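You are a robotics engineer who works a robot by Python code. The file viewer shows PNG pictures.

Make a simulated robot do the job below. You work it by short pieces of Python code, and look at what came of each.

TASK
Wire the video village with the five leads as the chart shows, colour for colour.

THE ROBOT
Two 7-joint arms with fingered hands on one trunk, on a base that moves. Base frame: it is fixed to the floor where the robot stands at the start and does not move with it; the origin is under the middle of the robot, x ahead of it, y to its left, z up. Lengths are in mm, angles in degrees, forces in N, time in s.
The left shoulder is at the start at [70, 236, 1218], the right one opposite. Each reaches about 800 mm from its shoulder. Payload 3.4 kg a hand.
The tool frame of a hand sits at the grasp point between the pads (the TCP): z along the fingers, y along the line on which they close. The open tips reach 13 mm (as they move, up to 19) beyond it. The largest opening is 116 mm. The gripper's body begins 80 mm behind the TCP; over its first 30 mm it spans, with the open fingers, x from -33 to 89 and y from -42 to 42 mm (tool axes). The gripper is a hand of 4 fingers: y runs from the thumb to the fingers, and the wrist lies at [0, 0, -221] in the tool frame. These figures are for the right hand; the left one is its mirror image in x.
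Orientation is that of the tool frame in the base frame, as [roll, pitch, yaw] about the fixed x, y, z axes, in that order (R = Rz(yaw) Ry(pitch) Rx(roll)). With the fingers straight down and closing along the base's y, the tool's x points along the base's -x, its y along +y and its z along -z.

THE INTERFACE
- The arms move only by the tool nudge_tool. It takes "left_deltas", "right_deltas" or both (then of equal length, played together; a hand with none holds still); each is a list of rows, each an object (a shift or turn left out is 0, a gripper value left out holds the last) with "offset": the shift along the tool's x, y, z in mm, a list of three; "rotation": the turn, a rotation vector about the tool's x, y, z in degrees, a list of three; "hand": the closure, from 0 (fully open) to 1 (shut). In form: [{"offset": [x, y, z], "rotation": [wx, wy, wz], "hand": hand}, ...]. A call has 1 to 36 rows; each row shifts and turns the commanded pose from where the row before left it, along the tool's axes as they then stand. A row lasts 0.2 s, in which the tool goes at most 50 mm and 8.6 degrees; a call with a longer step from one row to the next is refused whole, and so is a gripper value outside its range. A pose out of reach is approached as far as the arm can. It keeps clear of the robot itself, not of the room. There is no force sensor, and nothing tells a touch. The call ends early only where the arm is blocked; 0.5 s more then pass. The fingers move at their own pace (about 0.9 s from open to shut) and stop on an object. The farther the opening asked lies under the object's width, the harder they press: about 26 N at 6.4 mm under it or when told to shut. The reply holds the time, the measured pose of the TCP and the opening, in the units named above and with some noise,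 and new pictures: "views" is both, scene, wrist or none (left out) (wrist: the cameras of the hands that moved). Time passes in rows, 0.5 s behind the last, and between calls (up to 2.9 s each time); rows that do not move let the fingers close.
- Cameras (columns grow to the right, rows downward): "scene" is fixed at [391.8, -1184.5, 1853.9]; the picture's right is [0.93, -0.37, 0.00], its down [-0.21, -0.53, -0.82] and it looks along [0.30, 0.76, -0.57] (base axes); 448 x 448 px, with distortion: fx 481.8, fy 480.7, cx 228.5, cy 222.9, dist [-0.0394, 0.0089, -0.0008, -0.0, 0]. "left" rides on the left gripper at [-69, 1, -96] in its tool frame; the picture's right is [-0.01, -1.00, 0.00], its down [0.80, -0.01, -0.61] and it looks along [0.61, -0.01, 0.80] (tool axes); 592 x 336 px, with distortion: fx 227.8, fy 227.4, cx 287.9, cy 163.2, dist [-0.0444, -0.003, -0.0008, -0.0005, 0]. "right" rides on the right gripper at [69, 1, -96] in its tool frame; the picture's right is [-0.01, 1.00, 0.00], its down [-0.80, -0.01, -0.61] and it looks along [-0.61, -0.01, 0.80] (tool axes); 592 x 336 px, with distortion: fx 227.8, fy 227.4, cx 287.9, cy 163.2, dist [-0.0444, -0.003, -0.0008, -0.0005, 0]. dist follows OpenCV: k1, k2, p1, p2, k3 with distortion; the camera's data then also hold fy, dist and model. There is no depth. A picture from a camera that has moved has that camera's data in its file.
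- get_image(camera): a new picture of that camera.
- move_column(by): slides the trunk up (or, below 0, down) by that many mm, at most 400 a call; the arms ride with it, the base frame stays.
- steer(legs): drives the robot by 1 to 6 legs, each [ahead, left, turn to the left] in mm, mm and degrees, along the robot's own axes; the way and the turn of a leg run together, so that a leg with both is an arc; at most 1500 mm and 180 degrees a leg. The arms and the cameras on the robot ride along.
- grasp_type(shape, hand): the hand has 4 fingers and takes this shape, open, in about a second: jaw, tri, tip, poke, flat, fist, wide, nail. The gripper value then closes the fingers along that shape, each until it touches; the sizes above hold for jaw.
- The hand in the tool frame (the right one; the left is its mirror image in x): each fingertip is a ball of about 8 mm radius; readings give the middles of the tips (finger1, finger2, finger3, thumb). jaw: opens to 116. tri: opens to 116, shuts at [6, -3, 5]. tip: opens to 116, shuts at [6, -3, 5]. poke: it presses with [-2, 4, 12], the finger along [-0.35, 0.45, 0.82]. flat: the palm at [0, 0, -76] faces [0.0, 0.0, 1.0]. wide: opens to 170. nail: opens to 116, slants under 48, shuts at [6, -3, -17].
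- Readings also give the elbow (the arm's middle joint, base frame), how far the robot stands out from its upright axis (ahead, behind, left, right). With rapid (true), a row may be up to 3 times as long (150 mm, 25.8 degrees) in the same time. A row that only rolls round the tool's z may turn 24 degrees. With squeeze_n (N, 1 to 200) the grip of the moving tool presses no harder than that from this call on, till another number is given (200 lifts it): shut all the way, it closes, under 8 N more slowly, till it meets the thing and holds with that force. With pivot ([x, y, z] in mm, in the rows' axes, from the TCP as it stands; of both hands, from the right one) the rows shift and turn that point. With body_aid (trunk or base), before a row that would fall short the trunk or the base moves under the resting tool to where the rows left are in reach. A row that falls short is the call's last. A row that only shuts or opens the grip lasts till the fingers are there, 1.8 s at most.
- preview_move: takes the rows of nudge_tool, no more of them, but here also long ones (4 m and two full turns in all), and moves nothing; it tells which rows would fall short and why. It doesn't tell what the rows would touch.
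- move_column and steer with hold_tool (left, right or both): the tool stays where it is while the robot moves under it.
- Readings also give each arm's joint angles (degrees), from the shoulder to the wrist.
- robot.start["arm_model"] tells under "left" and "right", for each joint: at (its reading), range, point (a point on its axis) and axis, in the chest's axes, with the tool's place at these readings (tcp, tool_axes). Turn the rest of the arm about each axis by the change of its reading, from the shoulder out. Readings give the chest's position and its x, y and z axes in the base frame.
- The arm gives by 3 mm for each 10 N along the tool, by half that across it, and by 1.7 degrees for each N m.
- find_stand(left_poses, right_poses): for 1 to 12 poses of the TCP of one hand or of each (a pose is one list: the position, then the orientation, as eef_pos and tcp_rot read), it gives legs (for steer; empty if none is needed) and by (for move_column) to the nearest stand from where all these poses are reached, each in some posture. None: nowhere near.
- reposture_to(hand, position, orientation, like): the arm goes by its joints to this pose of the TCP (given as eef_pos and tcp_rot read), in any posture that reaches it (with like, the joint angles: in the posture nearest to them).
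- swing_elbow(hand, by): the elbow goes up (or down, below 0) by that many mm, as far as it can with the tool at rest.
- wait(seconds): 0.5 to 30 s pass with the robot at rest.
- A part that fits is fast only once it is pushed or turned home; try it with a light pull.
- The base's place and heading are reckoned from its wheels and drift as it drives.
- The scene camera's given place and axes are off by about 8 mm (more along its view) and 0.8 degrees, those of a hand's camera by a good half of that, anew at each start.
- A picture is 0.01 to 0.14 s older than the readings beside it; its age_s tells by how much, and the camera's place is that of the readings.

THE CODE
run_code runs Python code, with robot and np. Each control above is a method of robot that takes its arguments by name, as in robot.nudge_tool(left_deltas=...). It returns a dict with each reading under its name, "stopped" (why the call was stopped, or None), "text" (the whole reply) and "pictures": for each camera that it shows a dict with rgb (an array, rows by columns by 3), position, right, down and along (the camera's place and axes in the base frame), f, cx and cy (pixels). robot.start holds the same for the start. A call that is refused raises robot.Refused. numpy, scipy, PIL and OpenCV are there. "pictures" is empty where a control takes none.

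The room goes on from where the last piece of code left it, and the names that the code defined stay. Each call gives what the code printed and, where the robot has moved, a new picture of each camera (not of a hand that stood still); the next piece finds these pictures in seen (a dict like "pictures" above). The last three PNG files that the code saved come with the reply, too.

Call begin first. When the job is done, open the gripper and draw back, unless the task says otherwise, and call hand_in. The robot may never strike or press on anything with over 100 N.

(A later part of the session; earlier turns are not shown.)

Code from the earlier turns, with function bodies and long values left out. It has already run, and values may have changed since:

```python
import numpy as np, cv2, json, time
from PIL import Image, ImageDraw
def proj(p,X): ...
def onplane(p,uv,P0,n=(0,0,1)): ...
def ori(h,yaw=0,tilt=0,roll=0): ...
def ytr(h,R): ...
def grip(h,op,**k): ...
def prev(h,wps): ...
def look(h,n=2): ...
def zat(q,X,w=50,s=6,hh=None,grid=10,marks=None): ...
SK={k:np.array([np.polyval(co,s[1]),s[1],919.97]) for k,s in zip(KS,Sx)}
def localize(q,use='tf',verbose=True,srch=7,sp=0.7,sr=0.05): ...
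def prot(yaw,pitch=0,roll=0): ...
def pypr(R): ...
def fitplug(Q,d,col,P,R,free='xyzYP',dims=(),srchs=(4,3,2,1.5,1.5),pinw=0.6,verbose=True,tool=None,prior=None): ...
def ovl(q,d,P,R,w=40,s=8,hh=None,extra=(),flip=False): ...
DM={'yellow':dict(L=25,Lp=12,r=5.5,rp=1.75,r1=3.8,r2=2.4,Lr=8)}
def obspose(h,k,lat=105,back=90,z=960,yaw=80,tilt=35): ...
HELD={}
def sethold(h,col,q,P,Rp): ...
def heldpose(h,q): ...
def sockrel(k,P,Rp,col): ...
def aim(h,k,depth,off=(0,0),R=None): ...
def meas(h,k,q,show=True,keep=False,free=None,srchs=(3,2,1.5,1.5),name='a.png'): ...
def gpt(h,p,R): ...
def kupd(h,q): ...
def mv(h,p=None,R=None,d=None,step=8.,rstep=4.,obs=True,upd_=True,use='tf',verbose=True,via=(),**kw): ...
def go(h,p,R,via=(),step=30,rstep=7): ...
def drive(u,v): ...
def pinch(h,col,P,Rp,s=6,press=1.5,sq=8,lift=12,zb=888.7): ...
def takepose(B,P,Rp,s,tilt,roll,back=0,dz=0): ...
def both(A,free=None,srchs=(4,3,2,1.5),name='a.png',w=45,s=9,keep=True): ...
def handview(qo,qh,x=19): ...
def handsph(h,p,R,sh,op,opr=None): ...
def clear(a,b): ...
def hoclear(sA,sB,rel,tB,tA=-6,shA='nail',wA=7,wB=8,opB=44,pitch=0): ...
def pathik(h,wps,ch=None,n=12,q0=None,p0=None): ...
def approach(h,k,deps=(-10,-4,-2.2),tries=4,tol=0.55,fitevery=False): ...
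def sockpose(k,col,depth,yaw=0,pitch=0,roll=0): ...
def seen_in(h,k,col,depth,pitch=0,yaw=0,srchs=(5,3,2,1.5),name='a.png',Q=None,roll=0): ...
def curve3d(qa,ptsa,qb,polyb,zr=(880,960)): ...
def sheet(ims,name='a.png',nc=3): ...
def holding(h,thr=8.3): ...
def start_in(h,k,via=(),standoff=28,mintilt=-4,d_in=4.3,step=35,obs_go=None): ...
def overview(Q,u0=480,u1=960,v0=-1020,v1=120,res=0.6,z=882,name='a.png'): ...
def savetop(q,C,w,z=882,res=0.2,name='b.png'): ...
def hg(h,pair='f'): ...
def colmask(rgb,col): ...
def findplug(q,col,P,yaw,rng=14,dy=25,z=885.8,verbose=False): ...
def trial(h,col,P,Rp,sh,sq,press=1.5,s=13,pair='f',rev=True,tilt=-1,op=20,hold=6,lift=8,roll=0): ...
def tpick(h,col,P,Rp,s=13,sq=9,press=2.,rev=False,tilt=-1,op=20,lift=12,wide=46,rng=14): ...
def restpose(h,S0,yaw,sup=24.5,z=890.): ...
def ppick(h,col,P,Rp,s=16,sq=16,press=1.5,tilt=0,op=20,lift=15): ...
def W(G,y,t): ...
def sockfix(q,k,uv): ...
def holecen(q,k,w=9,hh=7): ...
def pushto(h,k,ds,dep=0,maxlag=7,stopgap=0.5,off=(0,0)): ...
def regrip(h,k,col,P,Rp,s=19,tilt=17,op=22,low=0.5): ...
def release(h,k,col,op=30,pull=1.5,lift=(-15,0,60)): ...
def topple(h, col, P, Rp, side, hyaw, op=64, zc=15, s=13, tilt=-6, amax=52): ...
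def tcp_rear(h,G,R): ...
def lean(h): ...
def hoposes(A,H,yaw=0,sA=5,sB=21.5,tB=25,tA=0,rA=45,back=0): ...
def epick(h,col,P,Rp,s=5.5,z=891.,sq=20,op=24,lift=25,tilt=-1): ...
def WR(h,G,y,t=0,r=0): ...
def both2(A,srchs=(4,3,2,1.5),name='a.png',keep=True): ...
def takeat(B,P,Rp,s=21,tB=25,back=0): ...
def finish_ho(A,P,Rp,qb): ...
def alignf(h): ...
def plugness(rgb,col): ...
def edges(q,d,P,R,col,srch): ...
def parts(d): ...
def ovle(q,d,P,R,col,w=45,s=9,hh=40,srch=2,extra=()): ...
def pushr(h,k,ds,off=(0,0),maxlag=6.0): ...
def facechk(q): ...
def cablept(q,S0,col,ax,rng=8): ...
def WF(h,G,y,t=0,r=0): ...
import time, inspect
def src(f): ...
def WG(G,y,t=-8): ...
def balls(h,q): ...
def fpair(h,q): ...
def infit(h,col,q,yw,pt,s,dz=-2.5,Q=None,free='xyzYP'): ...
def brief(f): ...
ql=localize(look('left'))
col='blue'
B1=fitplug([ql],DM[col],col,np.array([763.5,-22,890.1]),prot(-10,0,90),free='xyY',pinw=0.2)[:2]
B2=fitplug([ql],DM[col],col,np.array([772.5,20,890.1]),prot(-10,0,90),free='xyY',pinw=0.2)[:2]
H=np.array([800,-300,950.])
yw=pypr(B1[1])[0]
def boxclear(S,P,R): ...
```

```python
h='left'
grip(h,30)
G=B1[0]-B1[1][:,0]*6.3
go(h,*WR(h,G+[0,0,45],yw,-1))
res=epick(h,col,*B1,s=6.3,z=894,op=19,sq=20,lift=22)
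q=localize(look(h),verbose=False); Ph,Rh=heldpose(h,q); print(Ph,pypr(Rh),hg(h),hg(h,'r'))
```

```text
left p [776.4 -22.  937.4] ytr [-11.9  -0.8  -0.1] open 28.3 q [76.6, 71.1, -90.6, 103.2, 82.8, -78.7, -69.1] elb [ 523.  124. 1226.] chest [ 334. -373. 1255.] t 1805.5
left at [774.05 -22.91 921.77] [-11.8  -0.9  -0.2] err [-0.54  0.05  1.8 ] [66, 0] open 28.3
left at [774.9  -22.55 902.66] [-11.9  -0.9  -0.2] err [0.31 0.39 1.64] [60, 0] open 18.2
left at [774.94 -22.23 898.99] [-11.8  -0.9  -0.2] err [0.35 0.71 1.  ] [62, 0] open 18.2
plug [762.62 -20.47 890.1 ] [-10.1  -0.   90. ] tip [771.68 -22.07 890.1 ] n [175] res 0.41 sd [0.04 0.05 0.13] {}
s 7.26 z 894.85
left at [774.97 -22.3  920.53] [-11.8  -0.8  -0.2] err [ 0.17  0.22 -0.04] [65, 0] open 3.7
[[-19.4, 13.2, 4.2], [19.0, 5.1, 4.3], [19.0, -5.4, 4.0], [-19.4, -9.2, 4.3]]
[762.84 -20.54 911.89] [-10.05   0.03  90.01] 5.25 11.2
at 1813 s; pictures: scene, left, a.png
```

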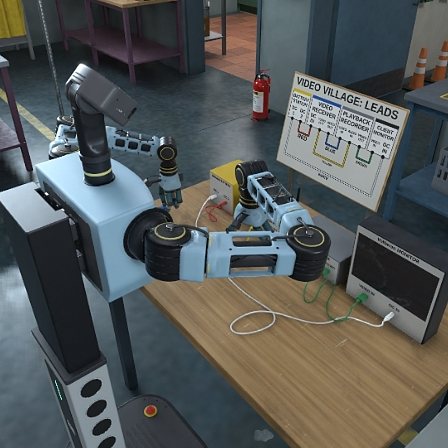

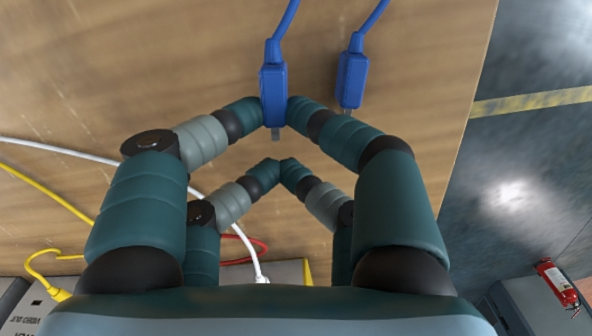

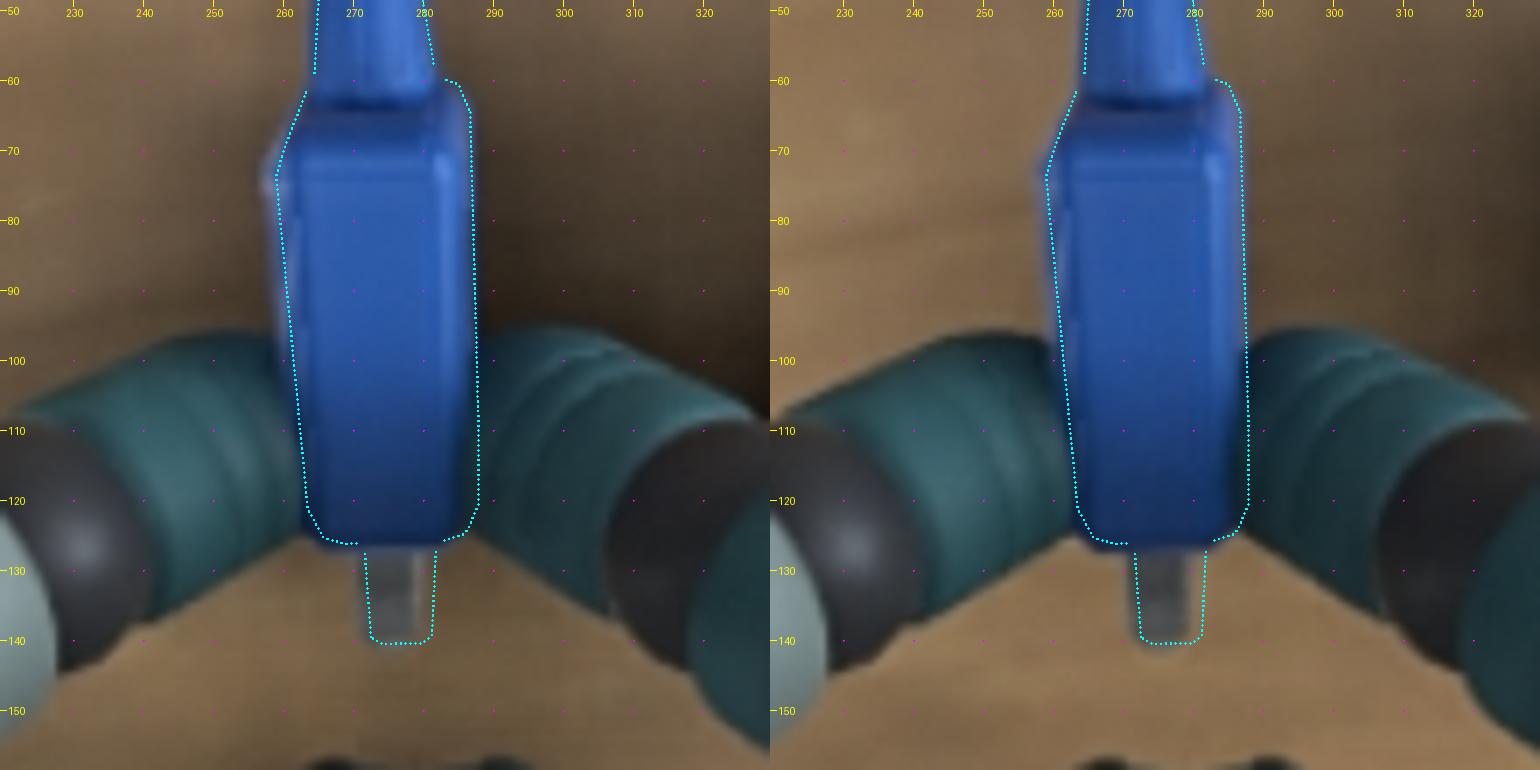

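```python
go('right',[740,-760,1040],ori('right',0,-5))
def WRr(G,y,t=0,r=0): return WR(h,np.array(G,float),y,t,r)
for Gx,y in [([715,-110,918],-35),([680,-250,918],-60),([670,-400,918],-70)]:
    q=mv(h,*WRr(Gx,y,-1),step=10,rstep=4); print(hg(h,'r'))
    if hg(h,'r')<9.5: break
qs=robot.get_image(camera='scene')['pictures']['scene']
Image.fromarray(qs['rgb']).crop((120,170,330,350)).resize((1260,1080),Image.BICUBIC).save('b.png')
```

```text
right p [ 741.1 -756.2 1043.1] ytr [-0.1 -5.3 -0.1] open 115.3 q [79.2, 79.5, -76.1, 107.9, 91.5, -98.3, -61.5] elb [ 486. -868. 1248.] chest [ 332. -373. 1253.] t 1816.0
left at [ 730.22 -121.06  922.17] [-34.7  -1.2   0.1] err [-0.4  -0.12  0.21] [100, 1] open 4.0
11.2
left at [ 690.03 -266.61  920.58] [-60.5  -0.8  -0.1] err [ 0.5  -0.09 -1.39] [79, 12] open 3.5
11.149999999999999
left at [ 675.82 -418.63  921.74] [-69.5  -1.4   0.2] err [-0.7  -0.71 -0.23] [71, 9] open 3.4
11.35
at 1827 s; pictures: scene, right, left, b.png
```

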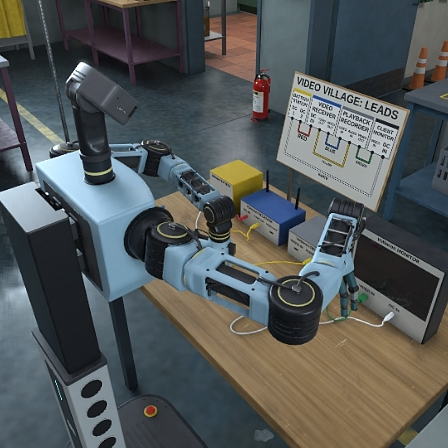

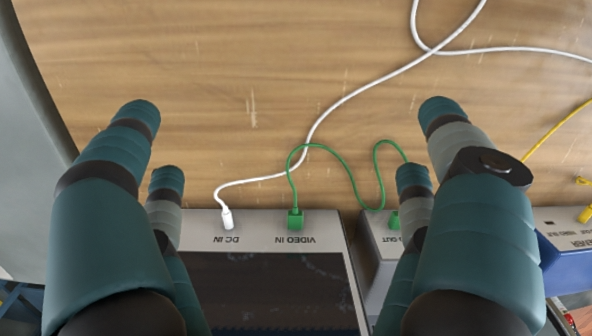

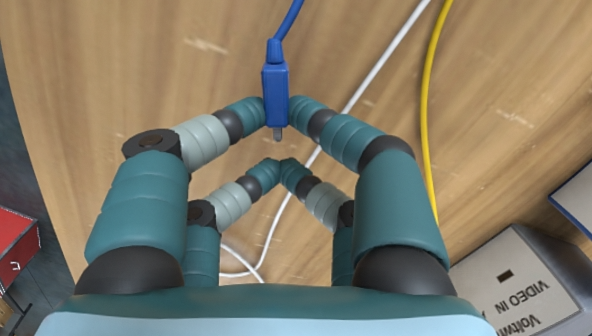

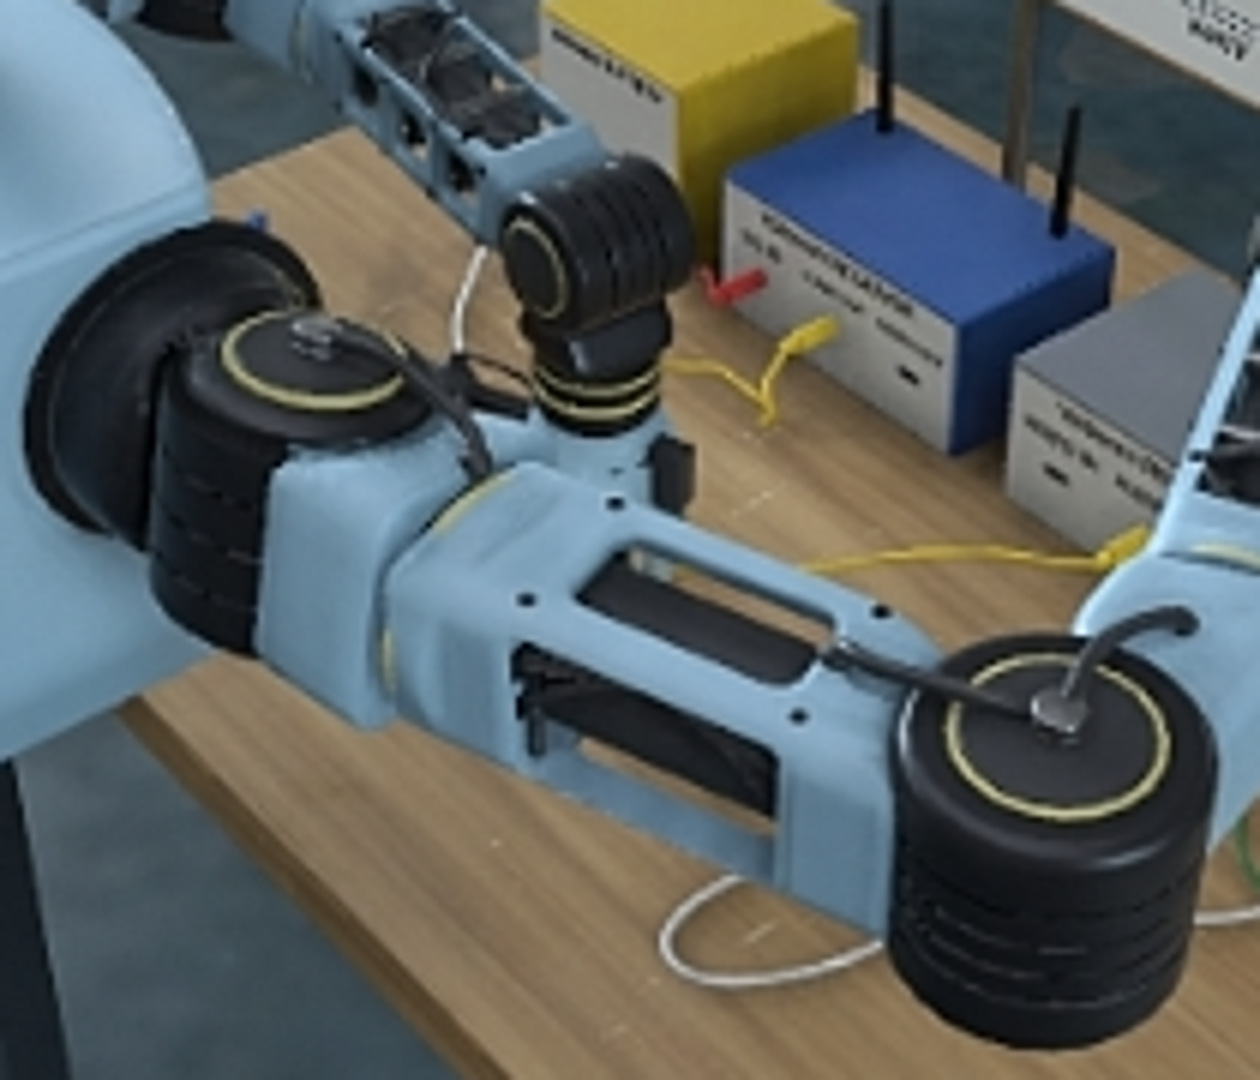

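```python
r=prev(h,[WRr([665,-530,918],-70,-1)])
if 'every row' in r['text']:
    q=mv(h,*WRr([665,-530,918],-70,-1),step=8,rstep=4); print(hg(h,'r'))
q=mv(h,*WRr([720,-450,935],-35,-1),step=10,rstep=4); print(hg(h,'r'))
q=mv(h,*WRr([790,-370,950],0,-1),step=10,rstep=4); print(hg(h,'r'))
go('right',[740,-570,1000],ori('right',80,30),via=[([740,-680,1030],ori('right',40,10))])
qr=localize(look('right'))
sheet([zat(qr,[700,-130,886],100,8,60)])
```

```text
every row is in reach
left fingertips at the last pose, as now bent (base frame): [[785.0, -312.0, 918.0], [813.0, -338.0, 917.0], [821.0, -332.0, 917.0], [802.0, -299.0, 917.0]]
left at [ 671.21 -546.85  922.79] [-70.4  -1.    0.1] err [-0.31  1.08  0.82] [63, 8] open 3.1
10.75
left at [ 736.47 -461.18  937.69] [-34.8  -1.   -0.2] err [ 0.85 -0.24 -1.28] [56, 10] open 3.4
10.05
left at [ 808.62 -371.23  954.91] [-0.3 -1.2 -0.1] err [-0.45 -1.23  0.94] [59, 22] open 3.4
10.05
right p [ 738.9 -573.4 1001.4] ytr [80.  29.9  0. ] open 115.3 q [65.5, 78.2, -75.2, 122.4, 100.3, -61.1, -131.8] elb [ 486. -866. 1227.] chest [ 336. -374. 1255.] t 1841.1
loc right [ 0.92  0.24  0.17  0.06 -0.01 -0.05] [46, 4] 0.11 tcp [ 739.24 -573.58 1001.1 ] [79.89 30.02 -0.  ]
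at 1841 s; pictures: scene, right, left, a.png
```

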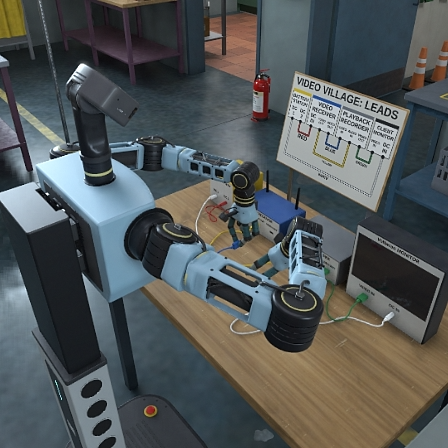

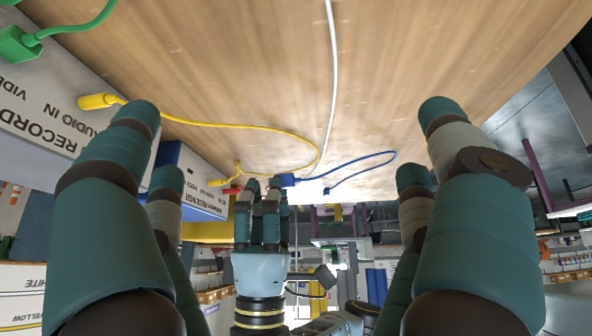

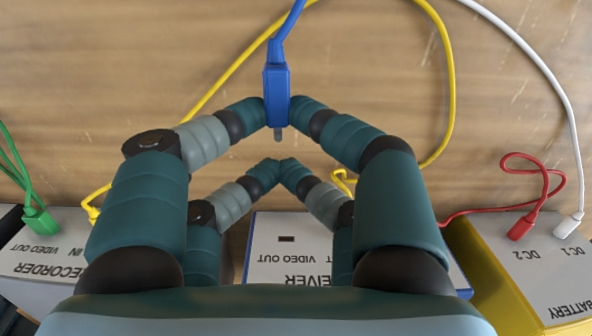

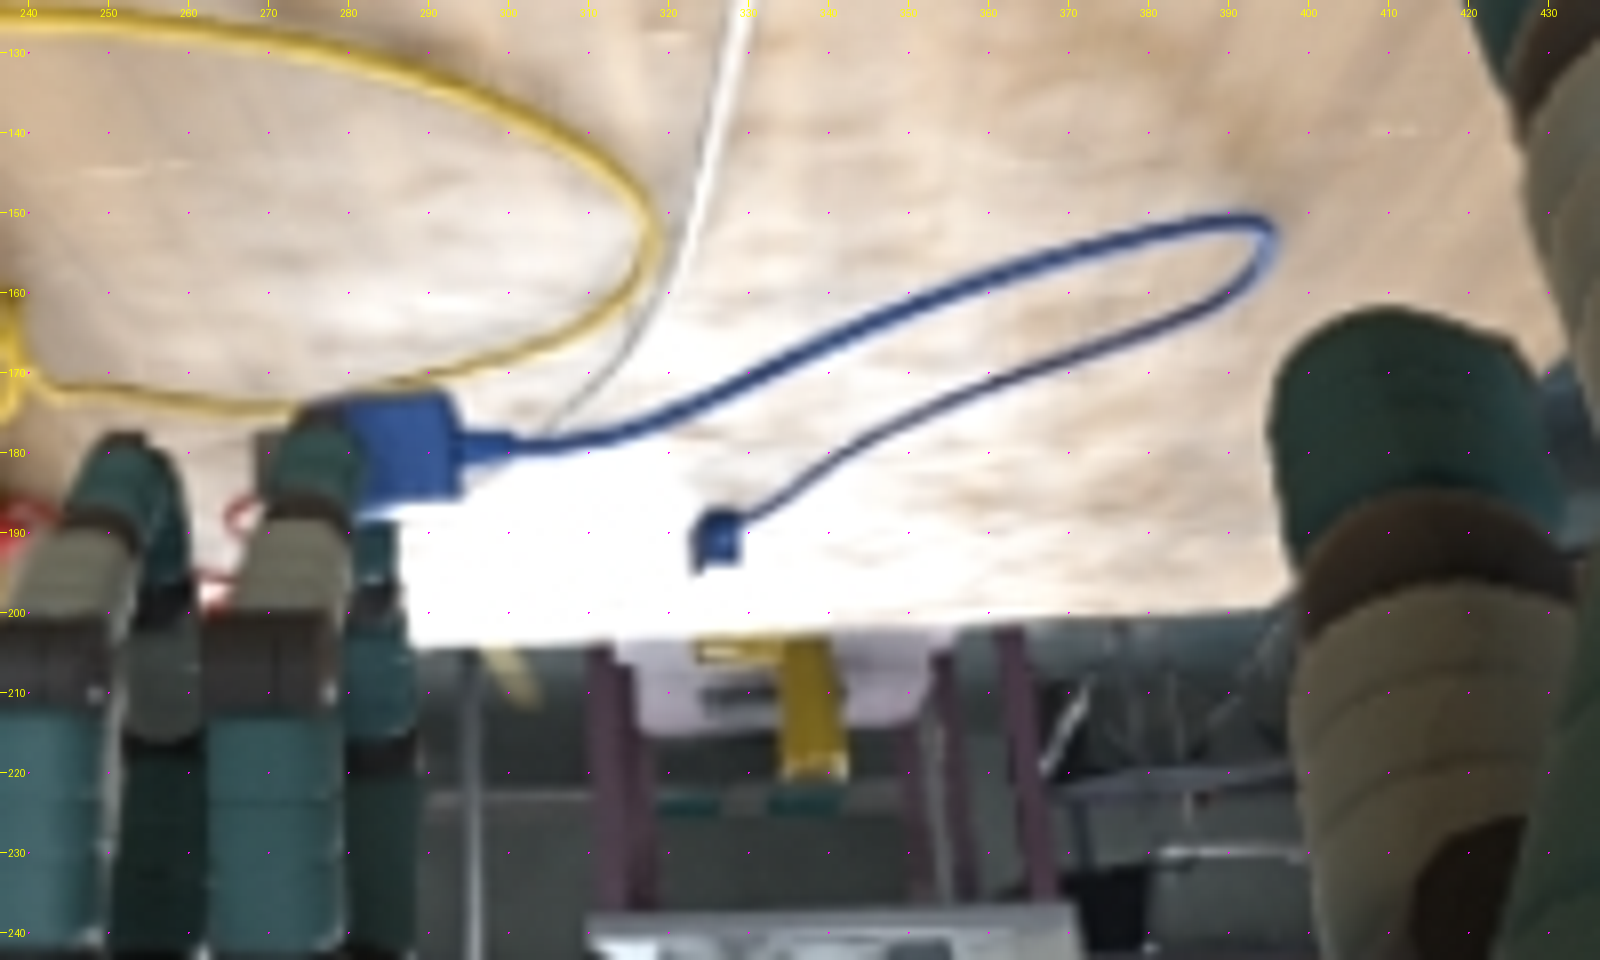

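```python
print(onplane(qr,(326,190.5),[0,0,890]))
A='left'; B='right'; H=np.array([815,-370,955.])
(pa,Ra),(pb,Rb)=hoposes(A,H,sA=7.3,sB=20.5,rA=50,back=70)
r1=prev(A,[(pa,Ra)]); 
grip(B,40)
vb=[([740,-520,1030],ori('right',40,20))]
r2=prev(B,vb+[(pb,Rb),hoposes(A,H,sA=7.3,sB=20.5,rA=50,back=30)[1]])
if 'every row' in r1['text']:
    q=mv(A,pa,Ra,step=8,rstep=4); print(hg(A,'r'))
```

```text
[728.7  -93.94 890.  ]
every row is in reach
left fingertips at the last pose, as now bent (base frame): [[888.0, -117.0, 964.0], [923.0, -102.0, 959.0], [921.0, -96.0, 952.0], [884.0, -105.0, 947.0]]
every row is in reach
right fingertips at the last pose, as now bent (base frame): [[823.0, -114.0, 982.0], [860.0, -115.0, 994.0], [872.0, -155.0, 958.0], [836.0, -155.0, 946.0]]
left at [ 826.74 -365.67  956.13] [  0.2  -0.  -50.1] err [ 0.04  1.03 -1.63] [7, 13] open 3.7
11.1
at 1847 s; pictures: scene, right, left
```

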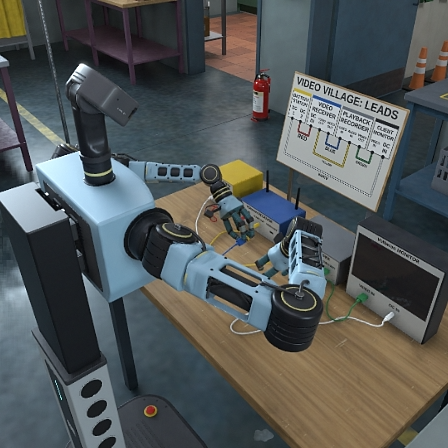

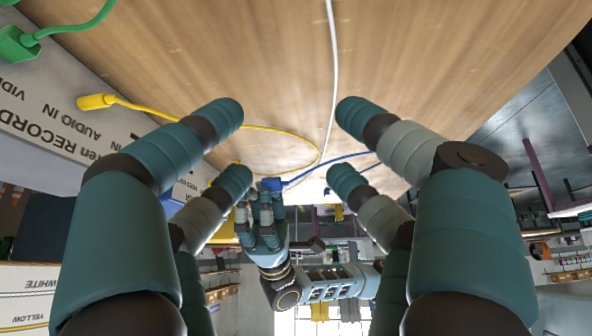

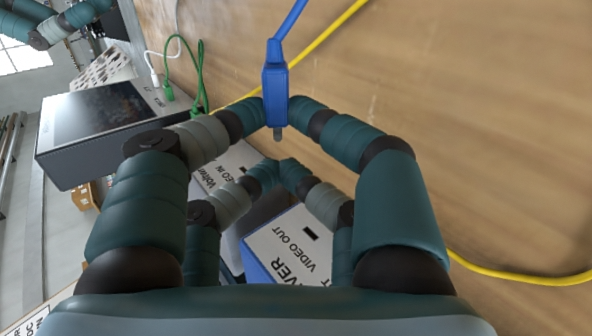

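```python
go(B,pb,Rb,via=vb)
P,Rp,qa,qb=both2(A)
print(pypr(Rp))
```

```text
right p [ 746.4 -406.8 1002.2] ytr [ 0.6 25.4 40. ] open 39.3 q [55.8, 57.3, -77.5, 134.4, 45.1, -48.1, 1.5] elb [ 555. -814. 1164.] chest [ 334. -374. 1255.] t 1851.2
plug [ 814.27 -371.21  952.33] [ 3.7  1.8 38.6] tip [ 823.45 -370.61  952.62] n [179, 90] res 0.23 sd [0.04 0.06 0.06 0.18 0.17 0.16] {}
 loc [6, 13] [21, 11] moved [-0.07  1.76  1.18] [ 1.7  2.6 -1.5]
 taker pads in plug frame [-49.63   5.01  64.51] pinch axis [0.06 1.   0.02]
[ 3.7   1.81 38.64]
at 1851 s; pictures: scene, right, a.png
```

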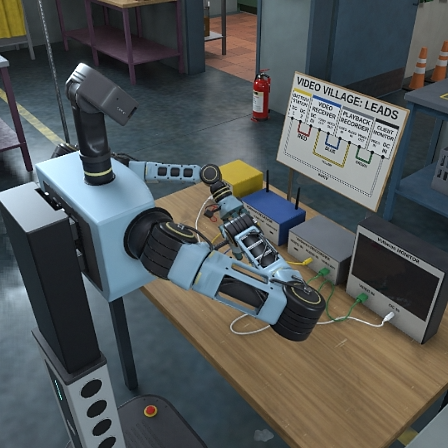

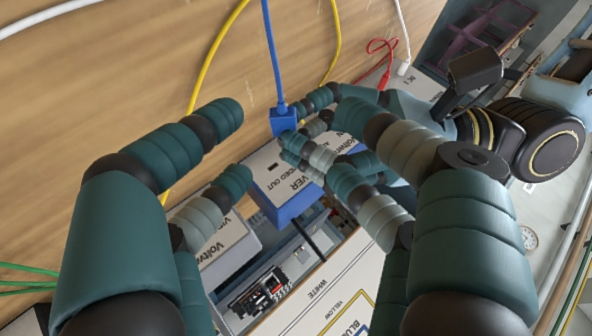

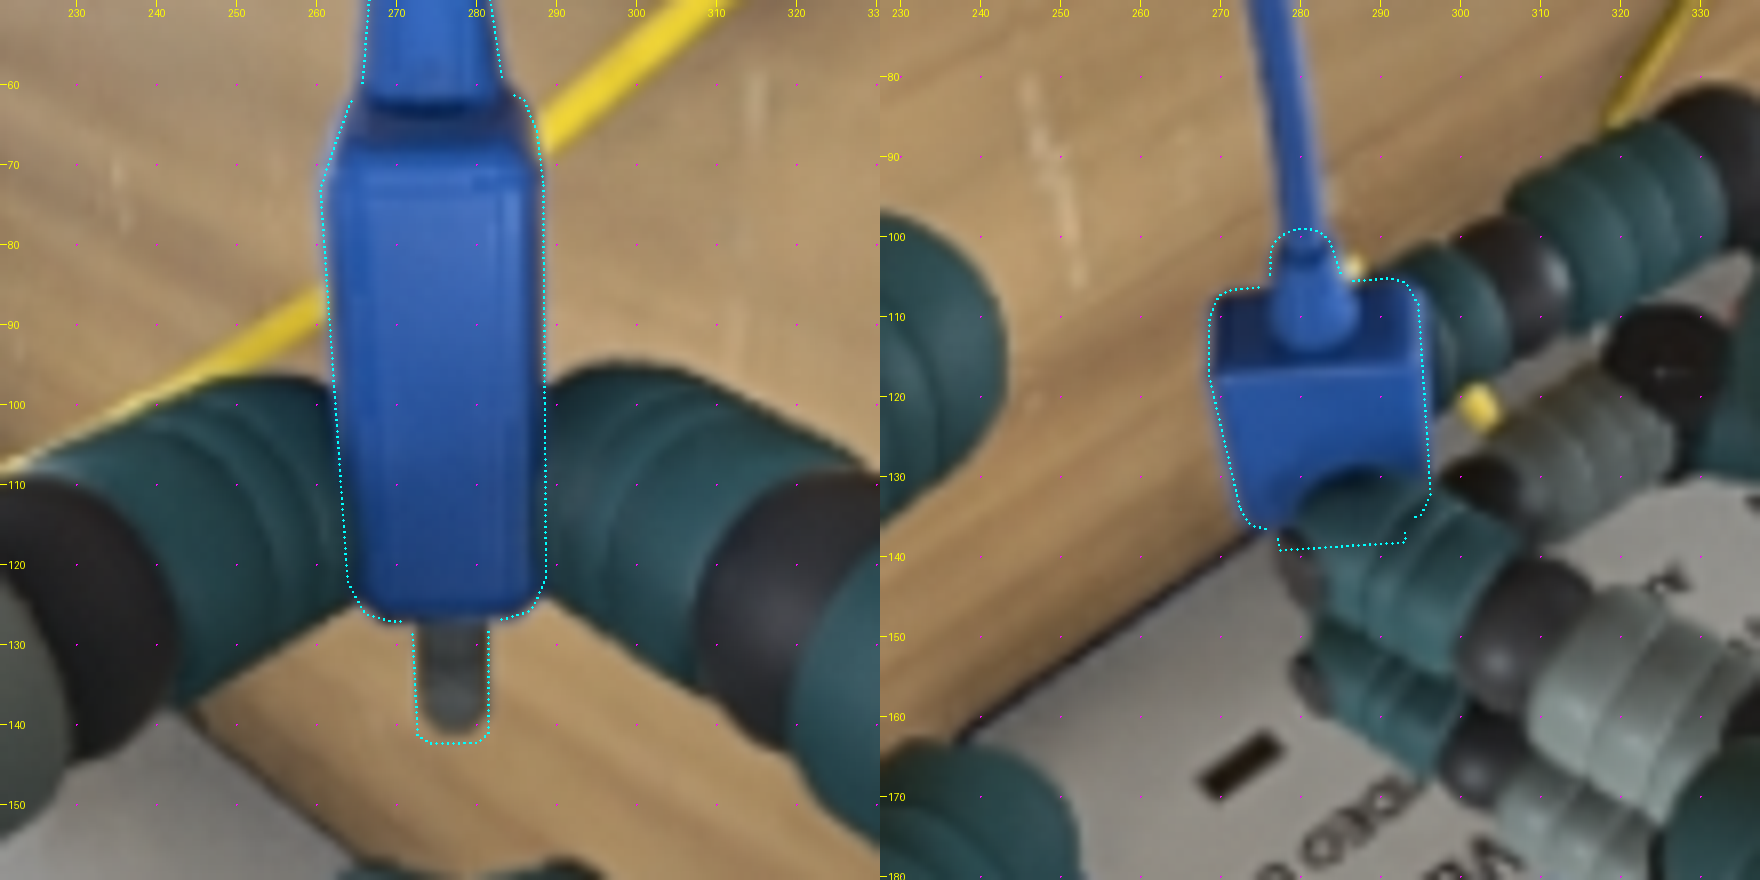

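```python
q=mv(B,*takeat(B,P,Rp,s=20.5,back=25),step=8)
P,Rp,qa,qb=both2(A)
q=mv(B,*takeat(B,P,Rp,s=20.5,back=8),step=4)
P,Rp,qa,qb=both2(A)
```

```text
right at [ 764.22 -387.69  963.64] [ 4.9 27.1 38.6] err [-0.37 -1.68 -1.57] [37, 8] open 39.3
plug [ 814.44 -370.74  952.6 ] [ 4.4  2.5 38.1] tip [ 823.6  -370.03  953.  ] n [173, 90] res 0.34 sd [0.04 0.07 0.06 0.19 0.17 0.17] {}
 loc [8, 12] [36, 9] moved [-0.03  0.33  0.35] [ 0.8  0.7 -0.6]
 taker pads in plug frame [-31.81  -2.52  22.54] pinch axis [0.02 1.   0.01]
right at [ 771.99 -376.09  953.32] [ 5.9 27.9 37.8] err [ 0.25 -0.1   0.13] [28, 6] open 39.3
plug [ 814.23 -372.04  953.1 ] [ 1.3  3.3 38.3] tip [ 823.42 -371.84  953.63] n [143, 96] res 0.66 sd [0.05 0.06 0.06 0.17 0.16 0.25] {}
 loc [6, 12] [28, 6] moved [-0.08 -1.36  0.45] [-3.2  0.8  0.2]
 taker pads in plug frame [-23.07  -0.26   7.33] pinch axis [-0.03  1.   -0.  ]
at 1854 s; pictures: scene, right, a.png
```

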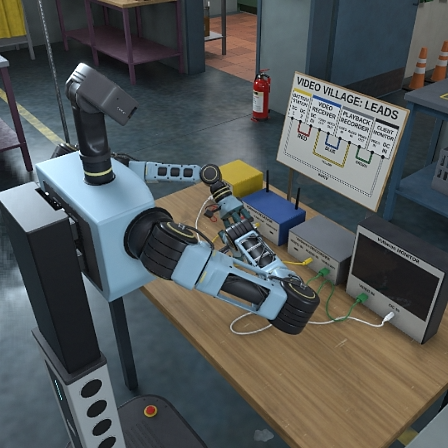

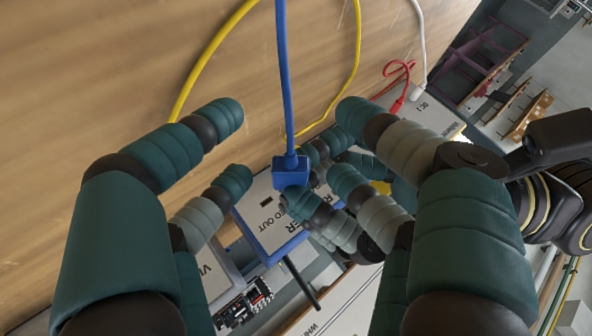

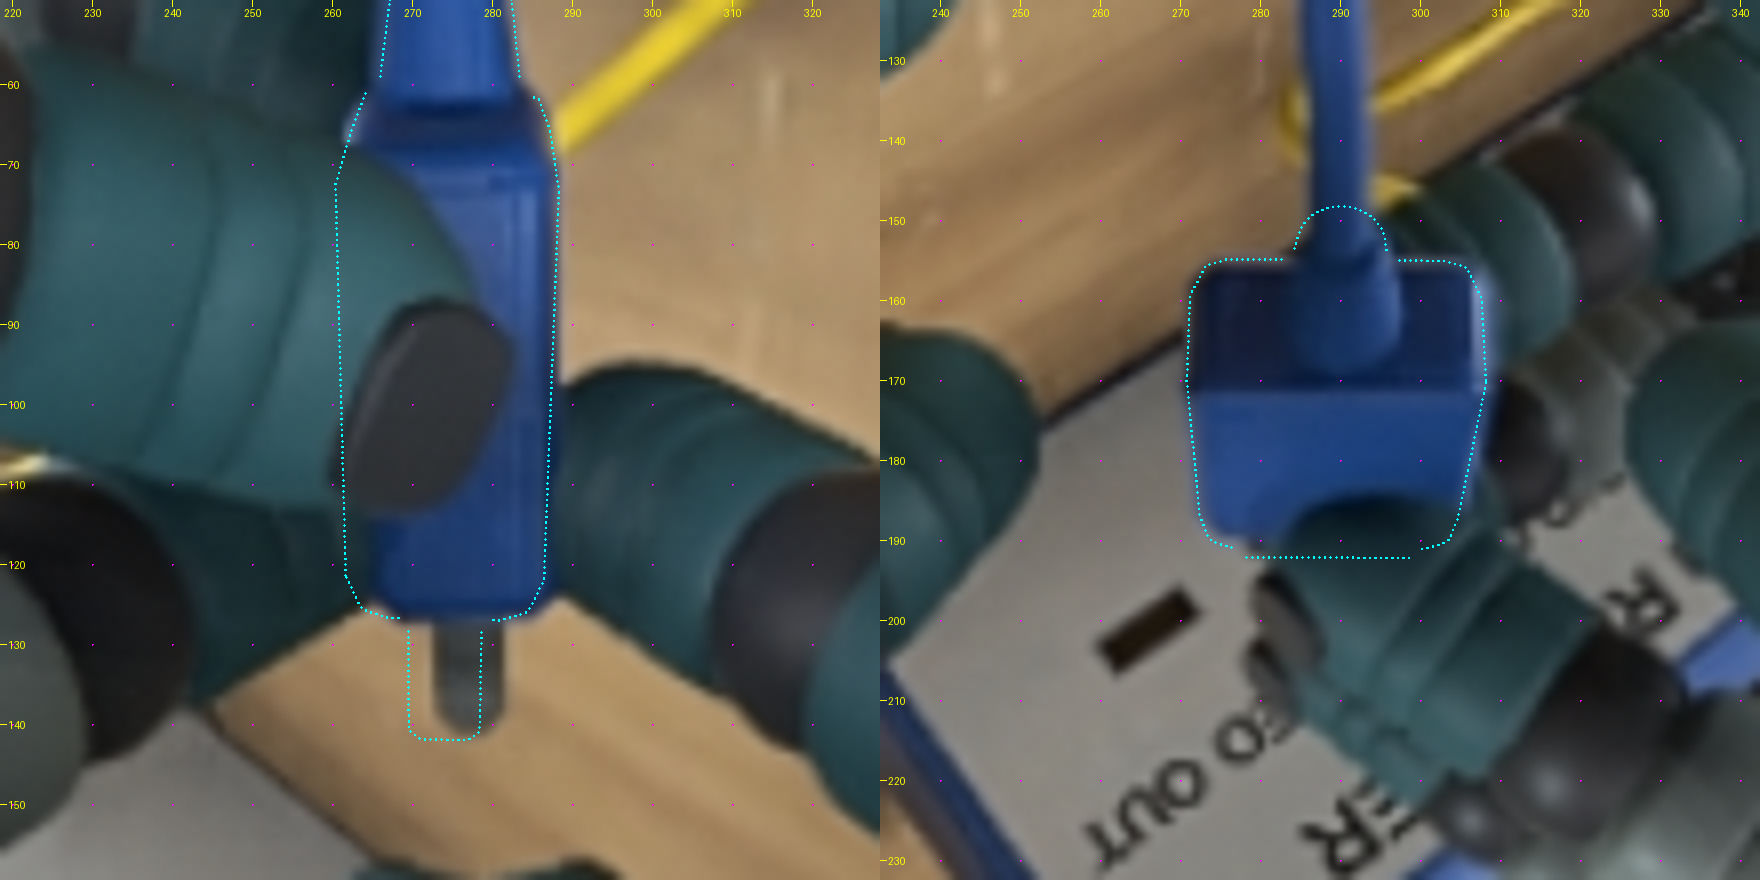

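```python
P=np.array([814.35,-371.0,952.55]); Rp=prot(3.8,2.2,38.3)
sethold(A,col,qa,P,Rp)
q=mv(B,*takeat(B,P,Rp,s=20.5,back=-0.5),step=3)
print((Rp.T@(gpt(B,q['tp'],q['tR'])-P)).round(2))
grip(B,26); 
grip(B,0,squeeze_n=14)
qa=localize(look(A),verbose=False); qb=localize(look(B),verbose=False); print(hg(B),hg(B,'r'),qb['tips'],hg(A,'r'))
sheet([ovl(qa,DM[col],P,Rp,55,8,55),ovl(qb,DM[col],P,Rp,55,8,55)])
```

```text
right at [ 775.29 -369.73  946.98] [ 5.8 27.8 38.5] err [ 0.2   1.02 -0.47] [27, 5] open 39.3
[-20.02   0.55  -1.52]
15.3 7.050000000000001 [[ 18.6   7.9   6.2]
 [-19.   14.8   4.2]
 [-18.5 -15.8   3.7]
 [ 19.2  -6.2   5.2]] 10.899999999999999
at 1858 s; pictures: scene, right, a.png
```

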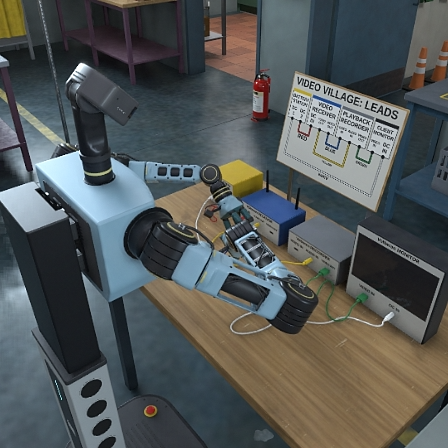

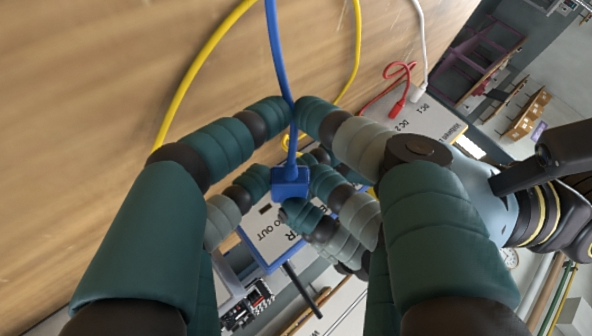

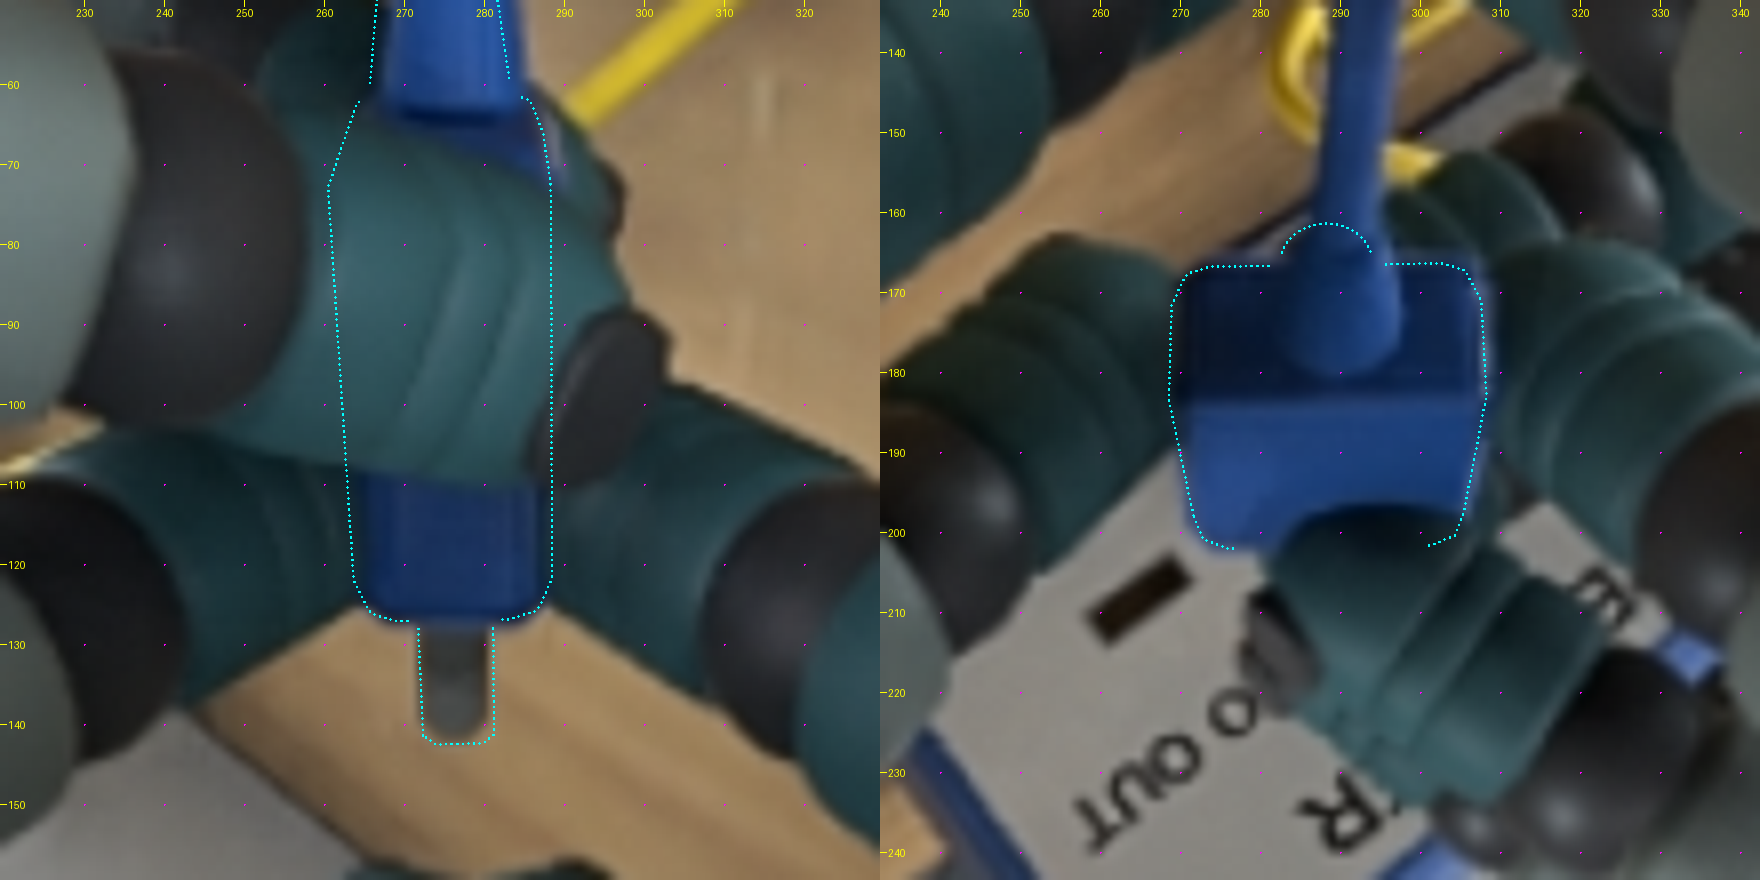

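```python
finish_ho(A,P,Rp,qb)
HELD.pop(A,None)
h=B; k='recvi'
go(A,[810,-230,1020],ori(A,-45,15),via=[([825,-270,1020],ori(A,-10,0,-25))])
grip(A,116)
R_=alignf(h); print(ytr(h,R_))
q=mv(h,aim(h,k,-90,(60,25),R=R_),R_,step=8,rstep=4); print(hg(h),hg(h,'r'))
q=mv(h,aim(h,k,-40,(0,8),R=R_),R_,step=8,rstep=4); print(hg(h),hg(h,'r'))
po,Ro=obspose(A,k,lat=130,z=965); print(po,ytr(A,Ro))
go(A,po,Ro)
q=localize(look(h))
res=meas(h,k,q,keep=True,free='xyzYPR')
```

```text
left at [ 825.33 -311.76 1003.21] [  0.2   0.1 -50.1] err [-1.22  0.24  2.13] [20, 15] open 30.4
[[19.5, 5.3, 4.6], [-19.0, 14.8, 4.2], [-19.5, -14.7, 3.8], [19.2, -4.3, 4.0]]
left p [ 811.9 -227.9 1019.7] ytr [-44.9  15.2   0.3] open 30.4 q [72.7, 50.6, -73.5, 112.0, 76.8, -82.1, -75.7] elb [ 600.   64. 1204.] chest [ 333. -372. 1253.] t 1865.0
[-0.87 24.78  0.33]
right at [ 796.21 -417.52  939.58] [-0.9 25.1  0.3] err [-0.36  0.29  0.22] [43, 17] open 1.6
14.75 4.8
right at [ 844.55 -479.72  922.8 ] [-0.9 25.1  0.2] err [-0.88 -0.98  0.44] [50, 25] open 1.6
14.75 4.8
[ 846.02 -349.04  965.  ] [-81.08  35.     0.  ]
left p [ 845.2 -346.4  963.6] ytr [-80.9  34.9  -0.2] open 115.8 q [62.1, 35.9, -71.8, 92.0, 86.0, -61.4, -123.2] elb [ 621.   12. 1149.] chest [ 334. -372. 1252.] t 1872.7
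loc right [ 0.08  0.57 -0.03  0.    0.   -0.07] [50, 16] 0.1 tcp [ 844.72 -479.9   922.53] [-0.88 25.08  0.23]
 tip(depth,left,up) rigid [-40.72  -1.17   8.43] [-0.   0.3 -0.1]  fit [-41.7  -1.5  11.1] [-2.2  7.1 -2.2] obs [44, 6]
at 1873 s; pictures: scene, right, left, a.png
```

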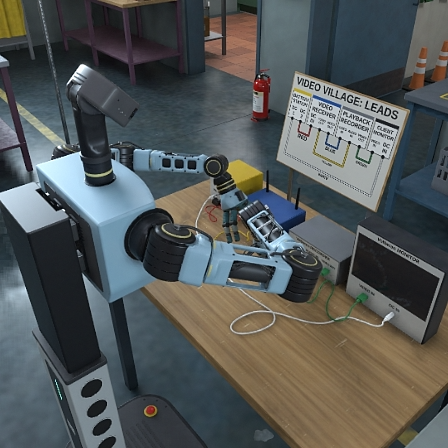

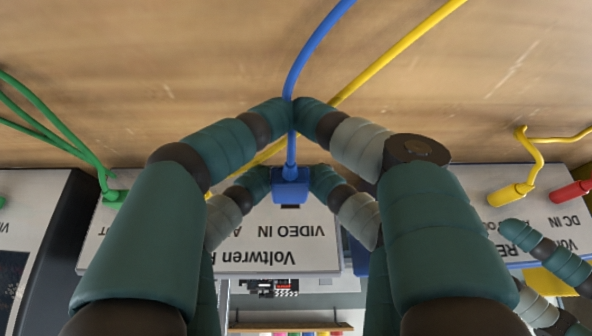

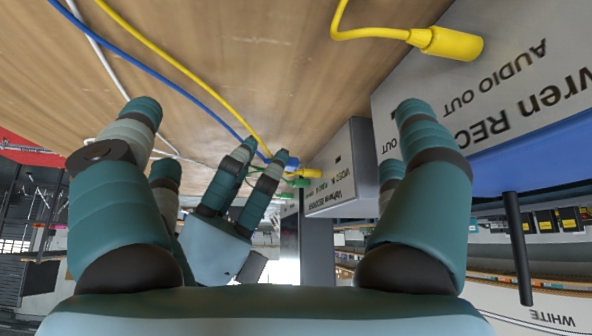

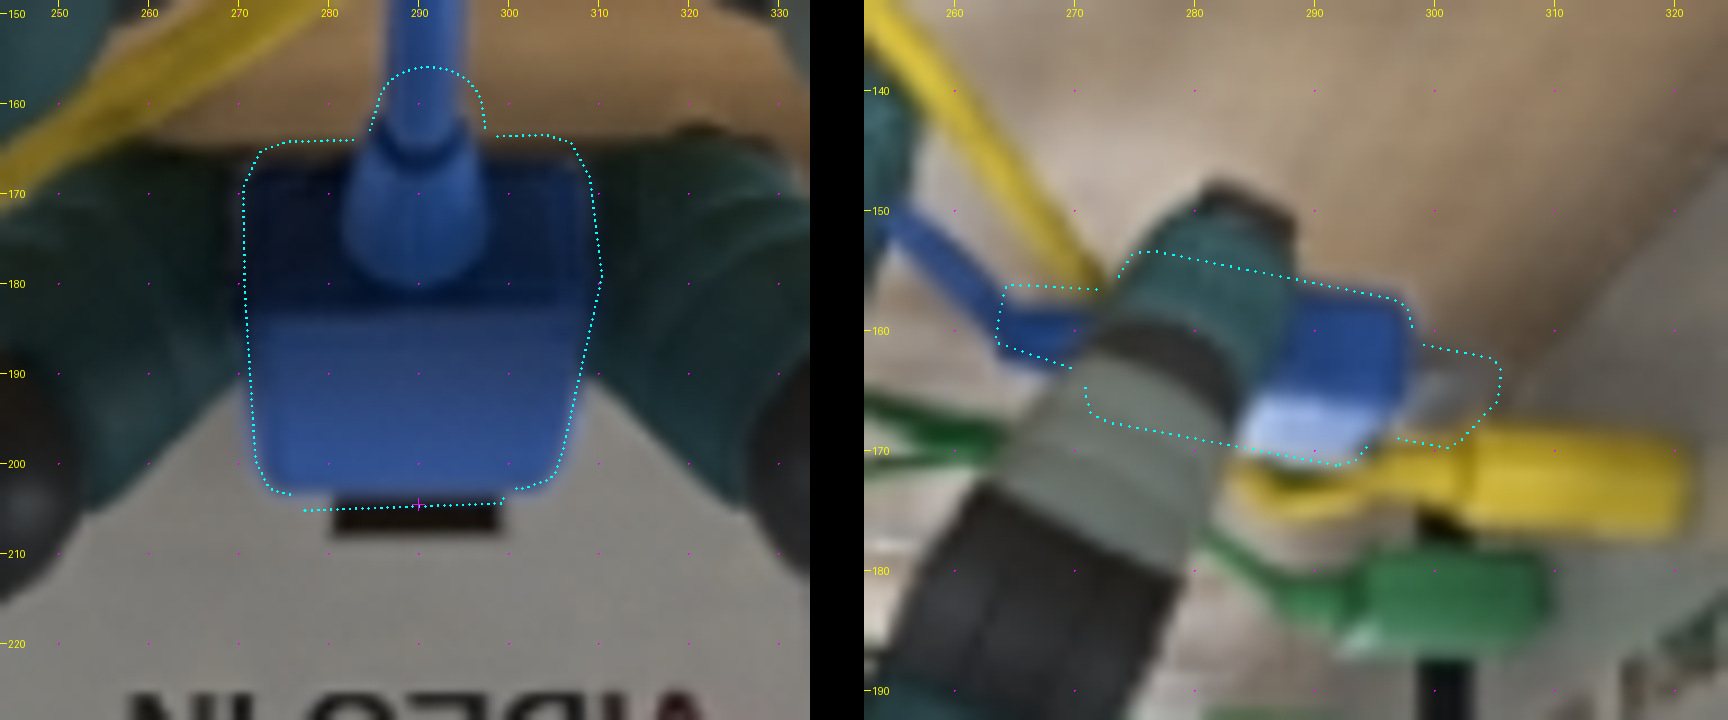

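```python
sethold(B,col,qb,P,Rp)
q=localize(look(h),verbose=False); q2=localize(look(A),verbose=False)
Ph,Rh=heldpose(h,q); print(sockrel(k,Ph,Rh,col))
def wire(q,P,R,col,w,s,hh=None,extra=()):
    d=DM[col]; L,W,T,Lp,wp,tp=d['L'],d['w'],d['t'],d['Lp'],d['wp'],d['tp']
    c=proj(q,P-R[:,0]*12); hh=hh or w
    x0,y0=int(c[0]-w),int(c[1]-hh); im=Image.fromarray(q['rgb']).crop((x0,y0,x0+2*w,y0+2*hh)).resize((2*w*s,2*hh*s),Image.BICUBIC); dr=ImageDraw.Draw(im)
    def pt(X):
        u=proj(q,P+R@np.array(X,float)); return ((u[0]-x0+0.5)*s,(u[1]-y0+0.5)*s)
    def box(a,b,y,z,colr):
        C=[(x,yy,zz) for x in (a,b) for yy in (-y,y) for zz in (-z,z)]
        for i in range(8):
            for j in range(i):
                if sum(np.array(C[i])!=np.array(C[j]))==1:
                    for t in np.linspace(0,1,14):
                        p=pt(np.array(C[i])*t+np.array(C[j])*(1-t)); dr.ellipse([p[0]-1,p[1]-1,p[0]+1,p[1]+1],fill=colr)
    box(-L,0,W,T,(0,255,255)); box(0,Lp,wp,tp,(255,255,0))
    for X in [(-L,0,0),(-L-d['Lr'],0,0)]:
        p=pt(X); dr.line([p[0]-5,p[1],p[0]+5,p[1]],fill=(255,128,0)); dr.line([p[0],p[1]-5,p[0],p[1]+5],fill=(255,128,0))
    for E in extra:
        u=proj(q,np.array(E,float)); p=((u[0]-x0+0.5)*s,(u[1]-y0+0.5)*s); dr.line([p[0]-6,p[1],p[0]+6,p[1]],fill=(255,0,255)); dr.line([p[0],p[1]-6,p[0],p[1]+6],fill=(255,0,255))
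    for x in range(int(np.ceil(x0/10))*10,x0+2*w,10): dr.text(((x-x0+0.5)*s-8,2),str(x),fill=(255,255,0))
    for y in range(int(np.ceil(y0/10))*10,y0+2*hh,10): dr.text((2,(y-y0+0.5)*s-5),str(y),fill=(255,255,0))
    return im
sheet([wire(q,Ph,Rh,col,32,13,30,[SK[k]]),wire(q2,Ph,Rh,col,32,16,24,[SK[k]])])
```

```text
(array([-40.74,  -1.17,   8.44]), array([-0.01,  0.29, -0.1 ]))
Traceback (most recent call last):
  File "code274", line 25, in <module>
    sheet([wire(q,Ph,Rh,col,32,13,30,[SK[k]]),wire(q2,Ph,Rh,col,32,16,24,[SK[k]])])
    ~~~~~^^^^^^^^^^^^^^^^^^^^^^^^^^^^^^^^^^^^^^^^^^^^^^^^^^^^^^^^^^^^^^^^^^^^^^^^^^
  File "code79", line 3, in sheet
    H=max(i.shape[0] for i in ims); W=max(i.shape[1] for i in ims)
  File "code79", line 3, in <genexpr>
    H=max(i.shape[0] for i in ims); W=max(i.shape[1] for i in ims)
          ^^^^^^^
AttributeError: 'Image' object has no attribute 'shape'. Did you mean: 'save'?
at 1873 s; pictures: none, as the robot has not moved
```

```python
wire0=wire
def wire(*a,**kw): return np.array(wire0(*a,**kw))
sheet([wire(q,Ph,Rh,col,32,13,30,[SK[k]]),wire(q2,Ph,Rh,col,32,16,24,[SK[k]])])
```

```text
at 1873 s; pictures: a.png
```

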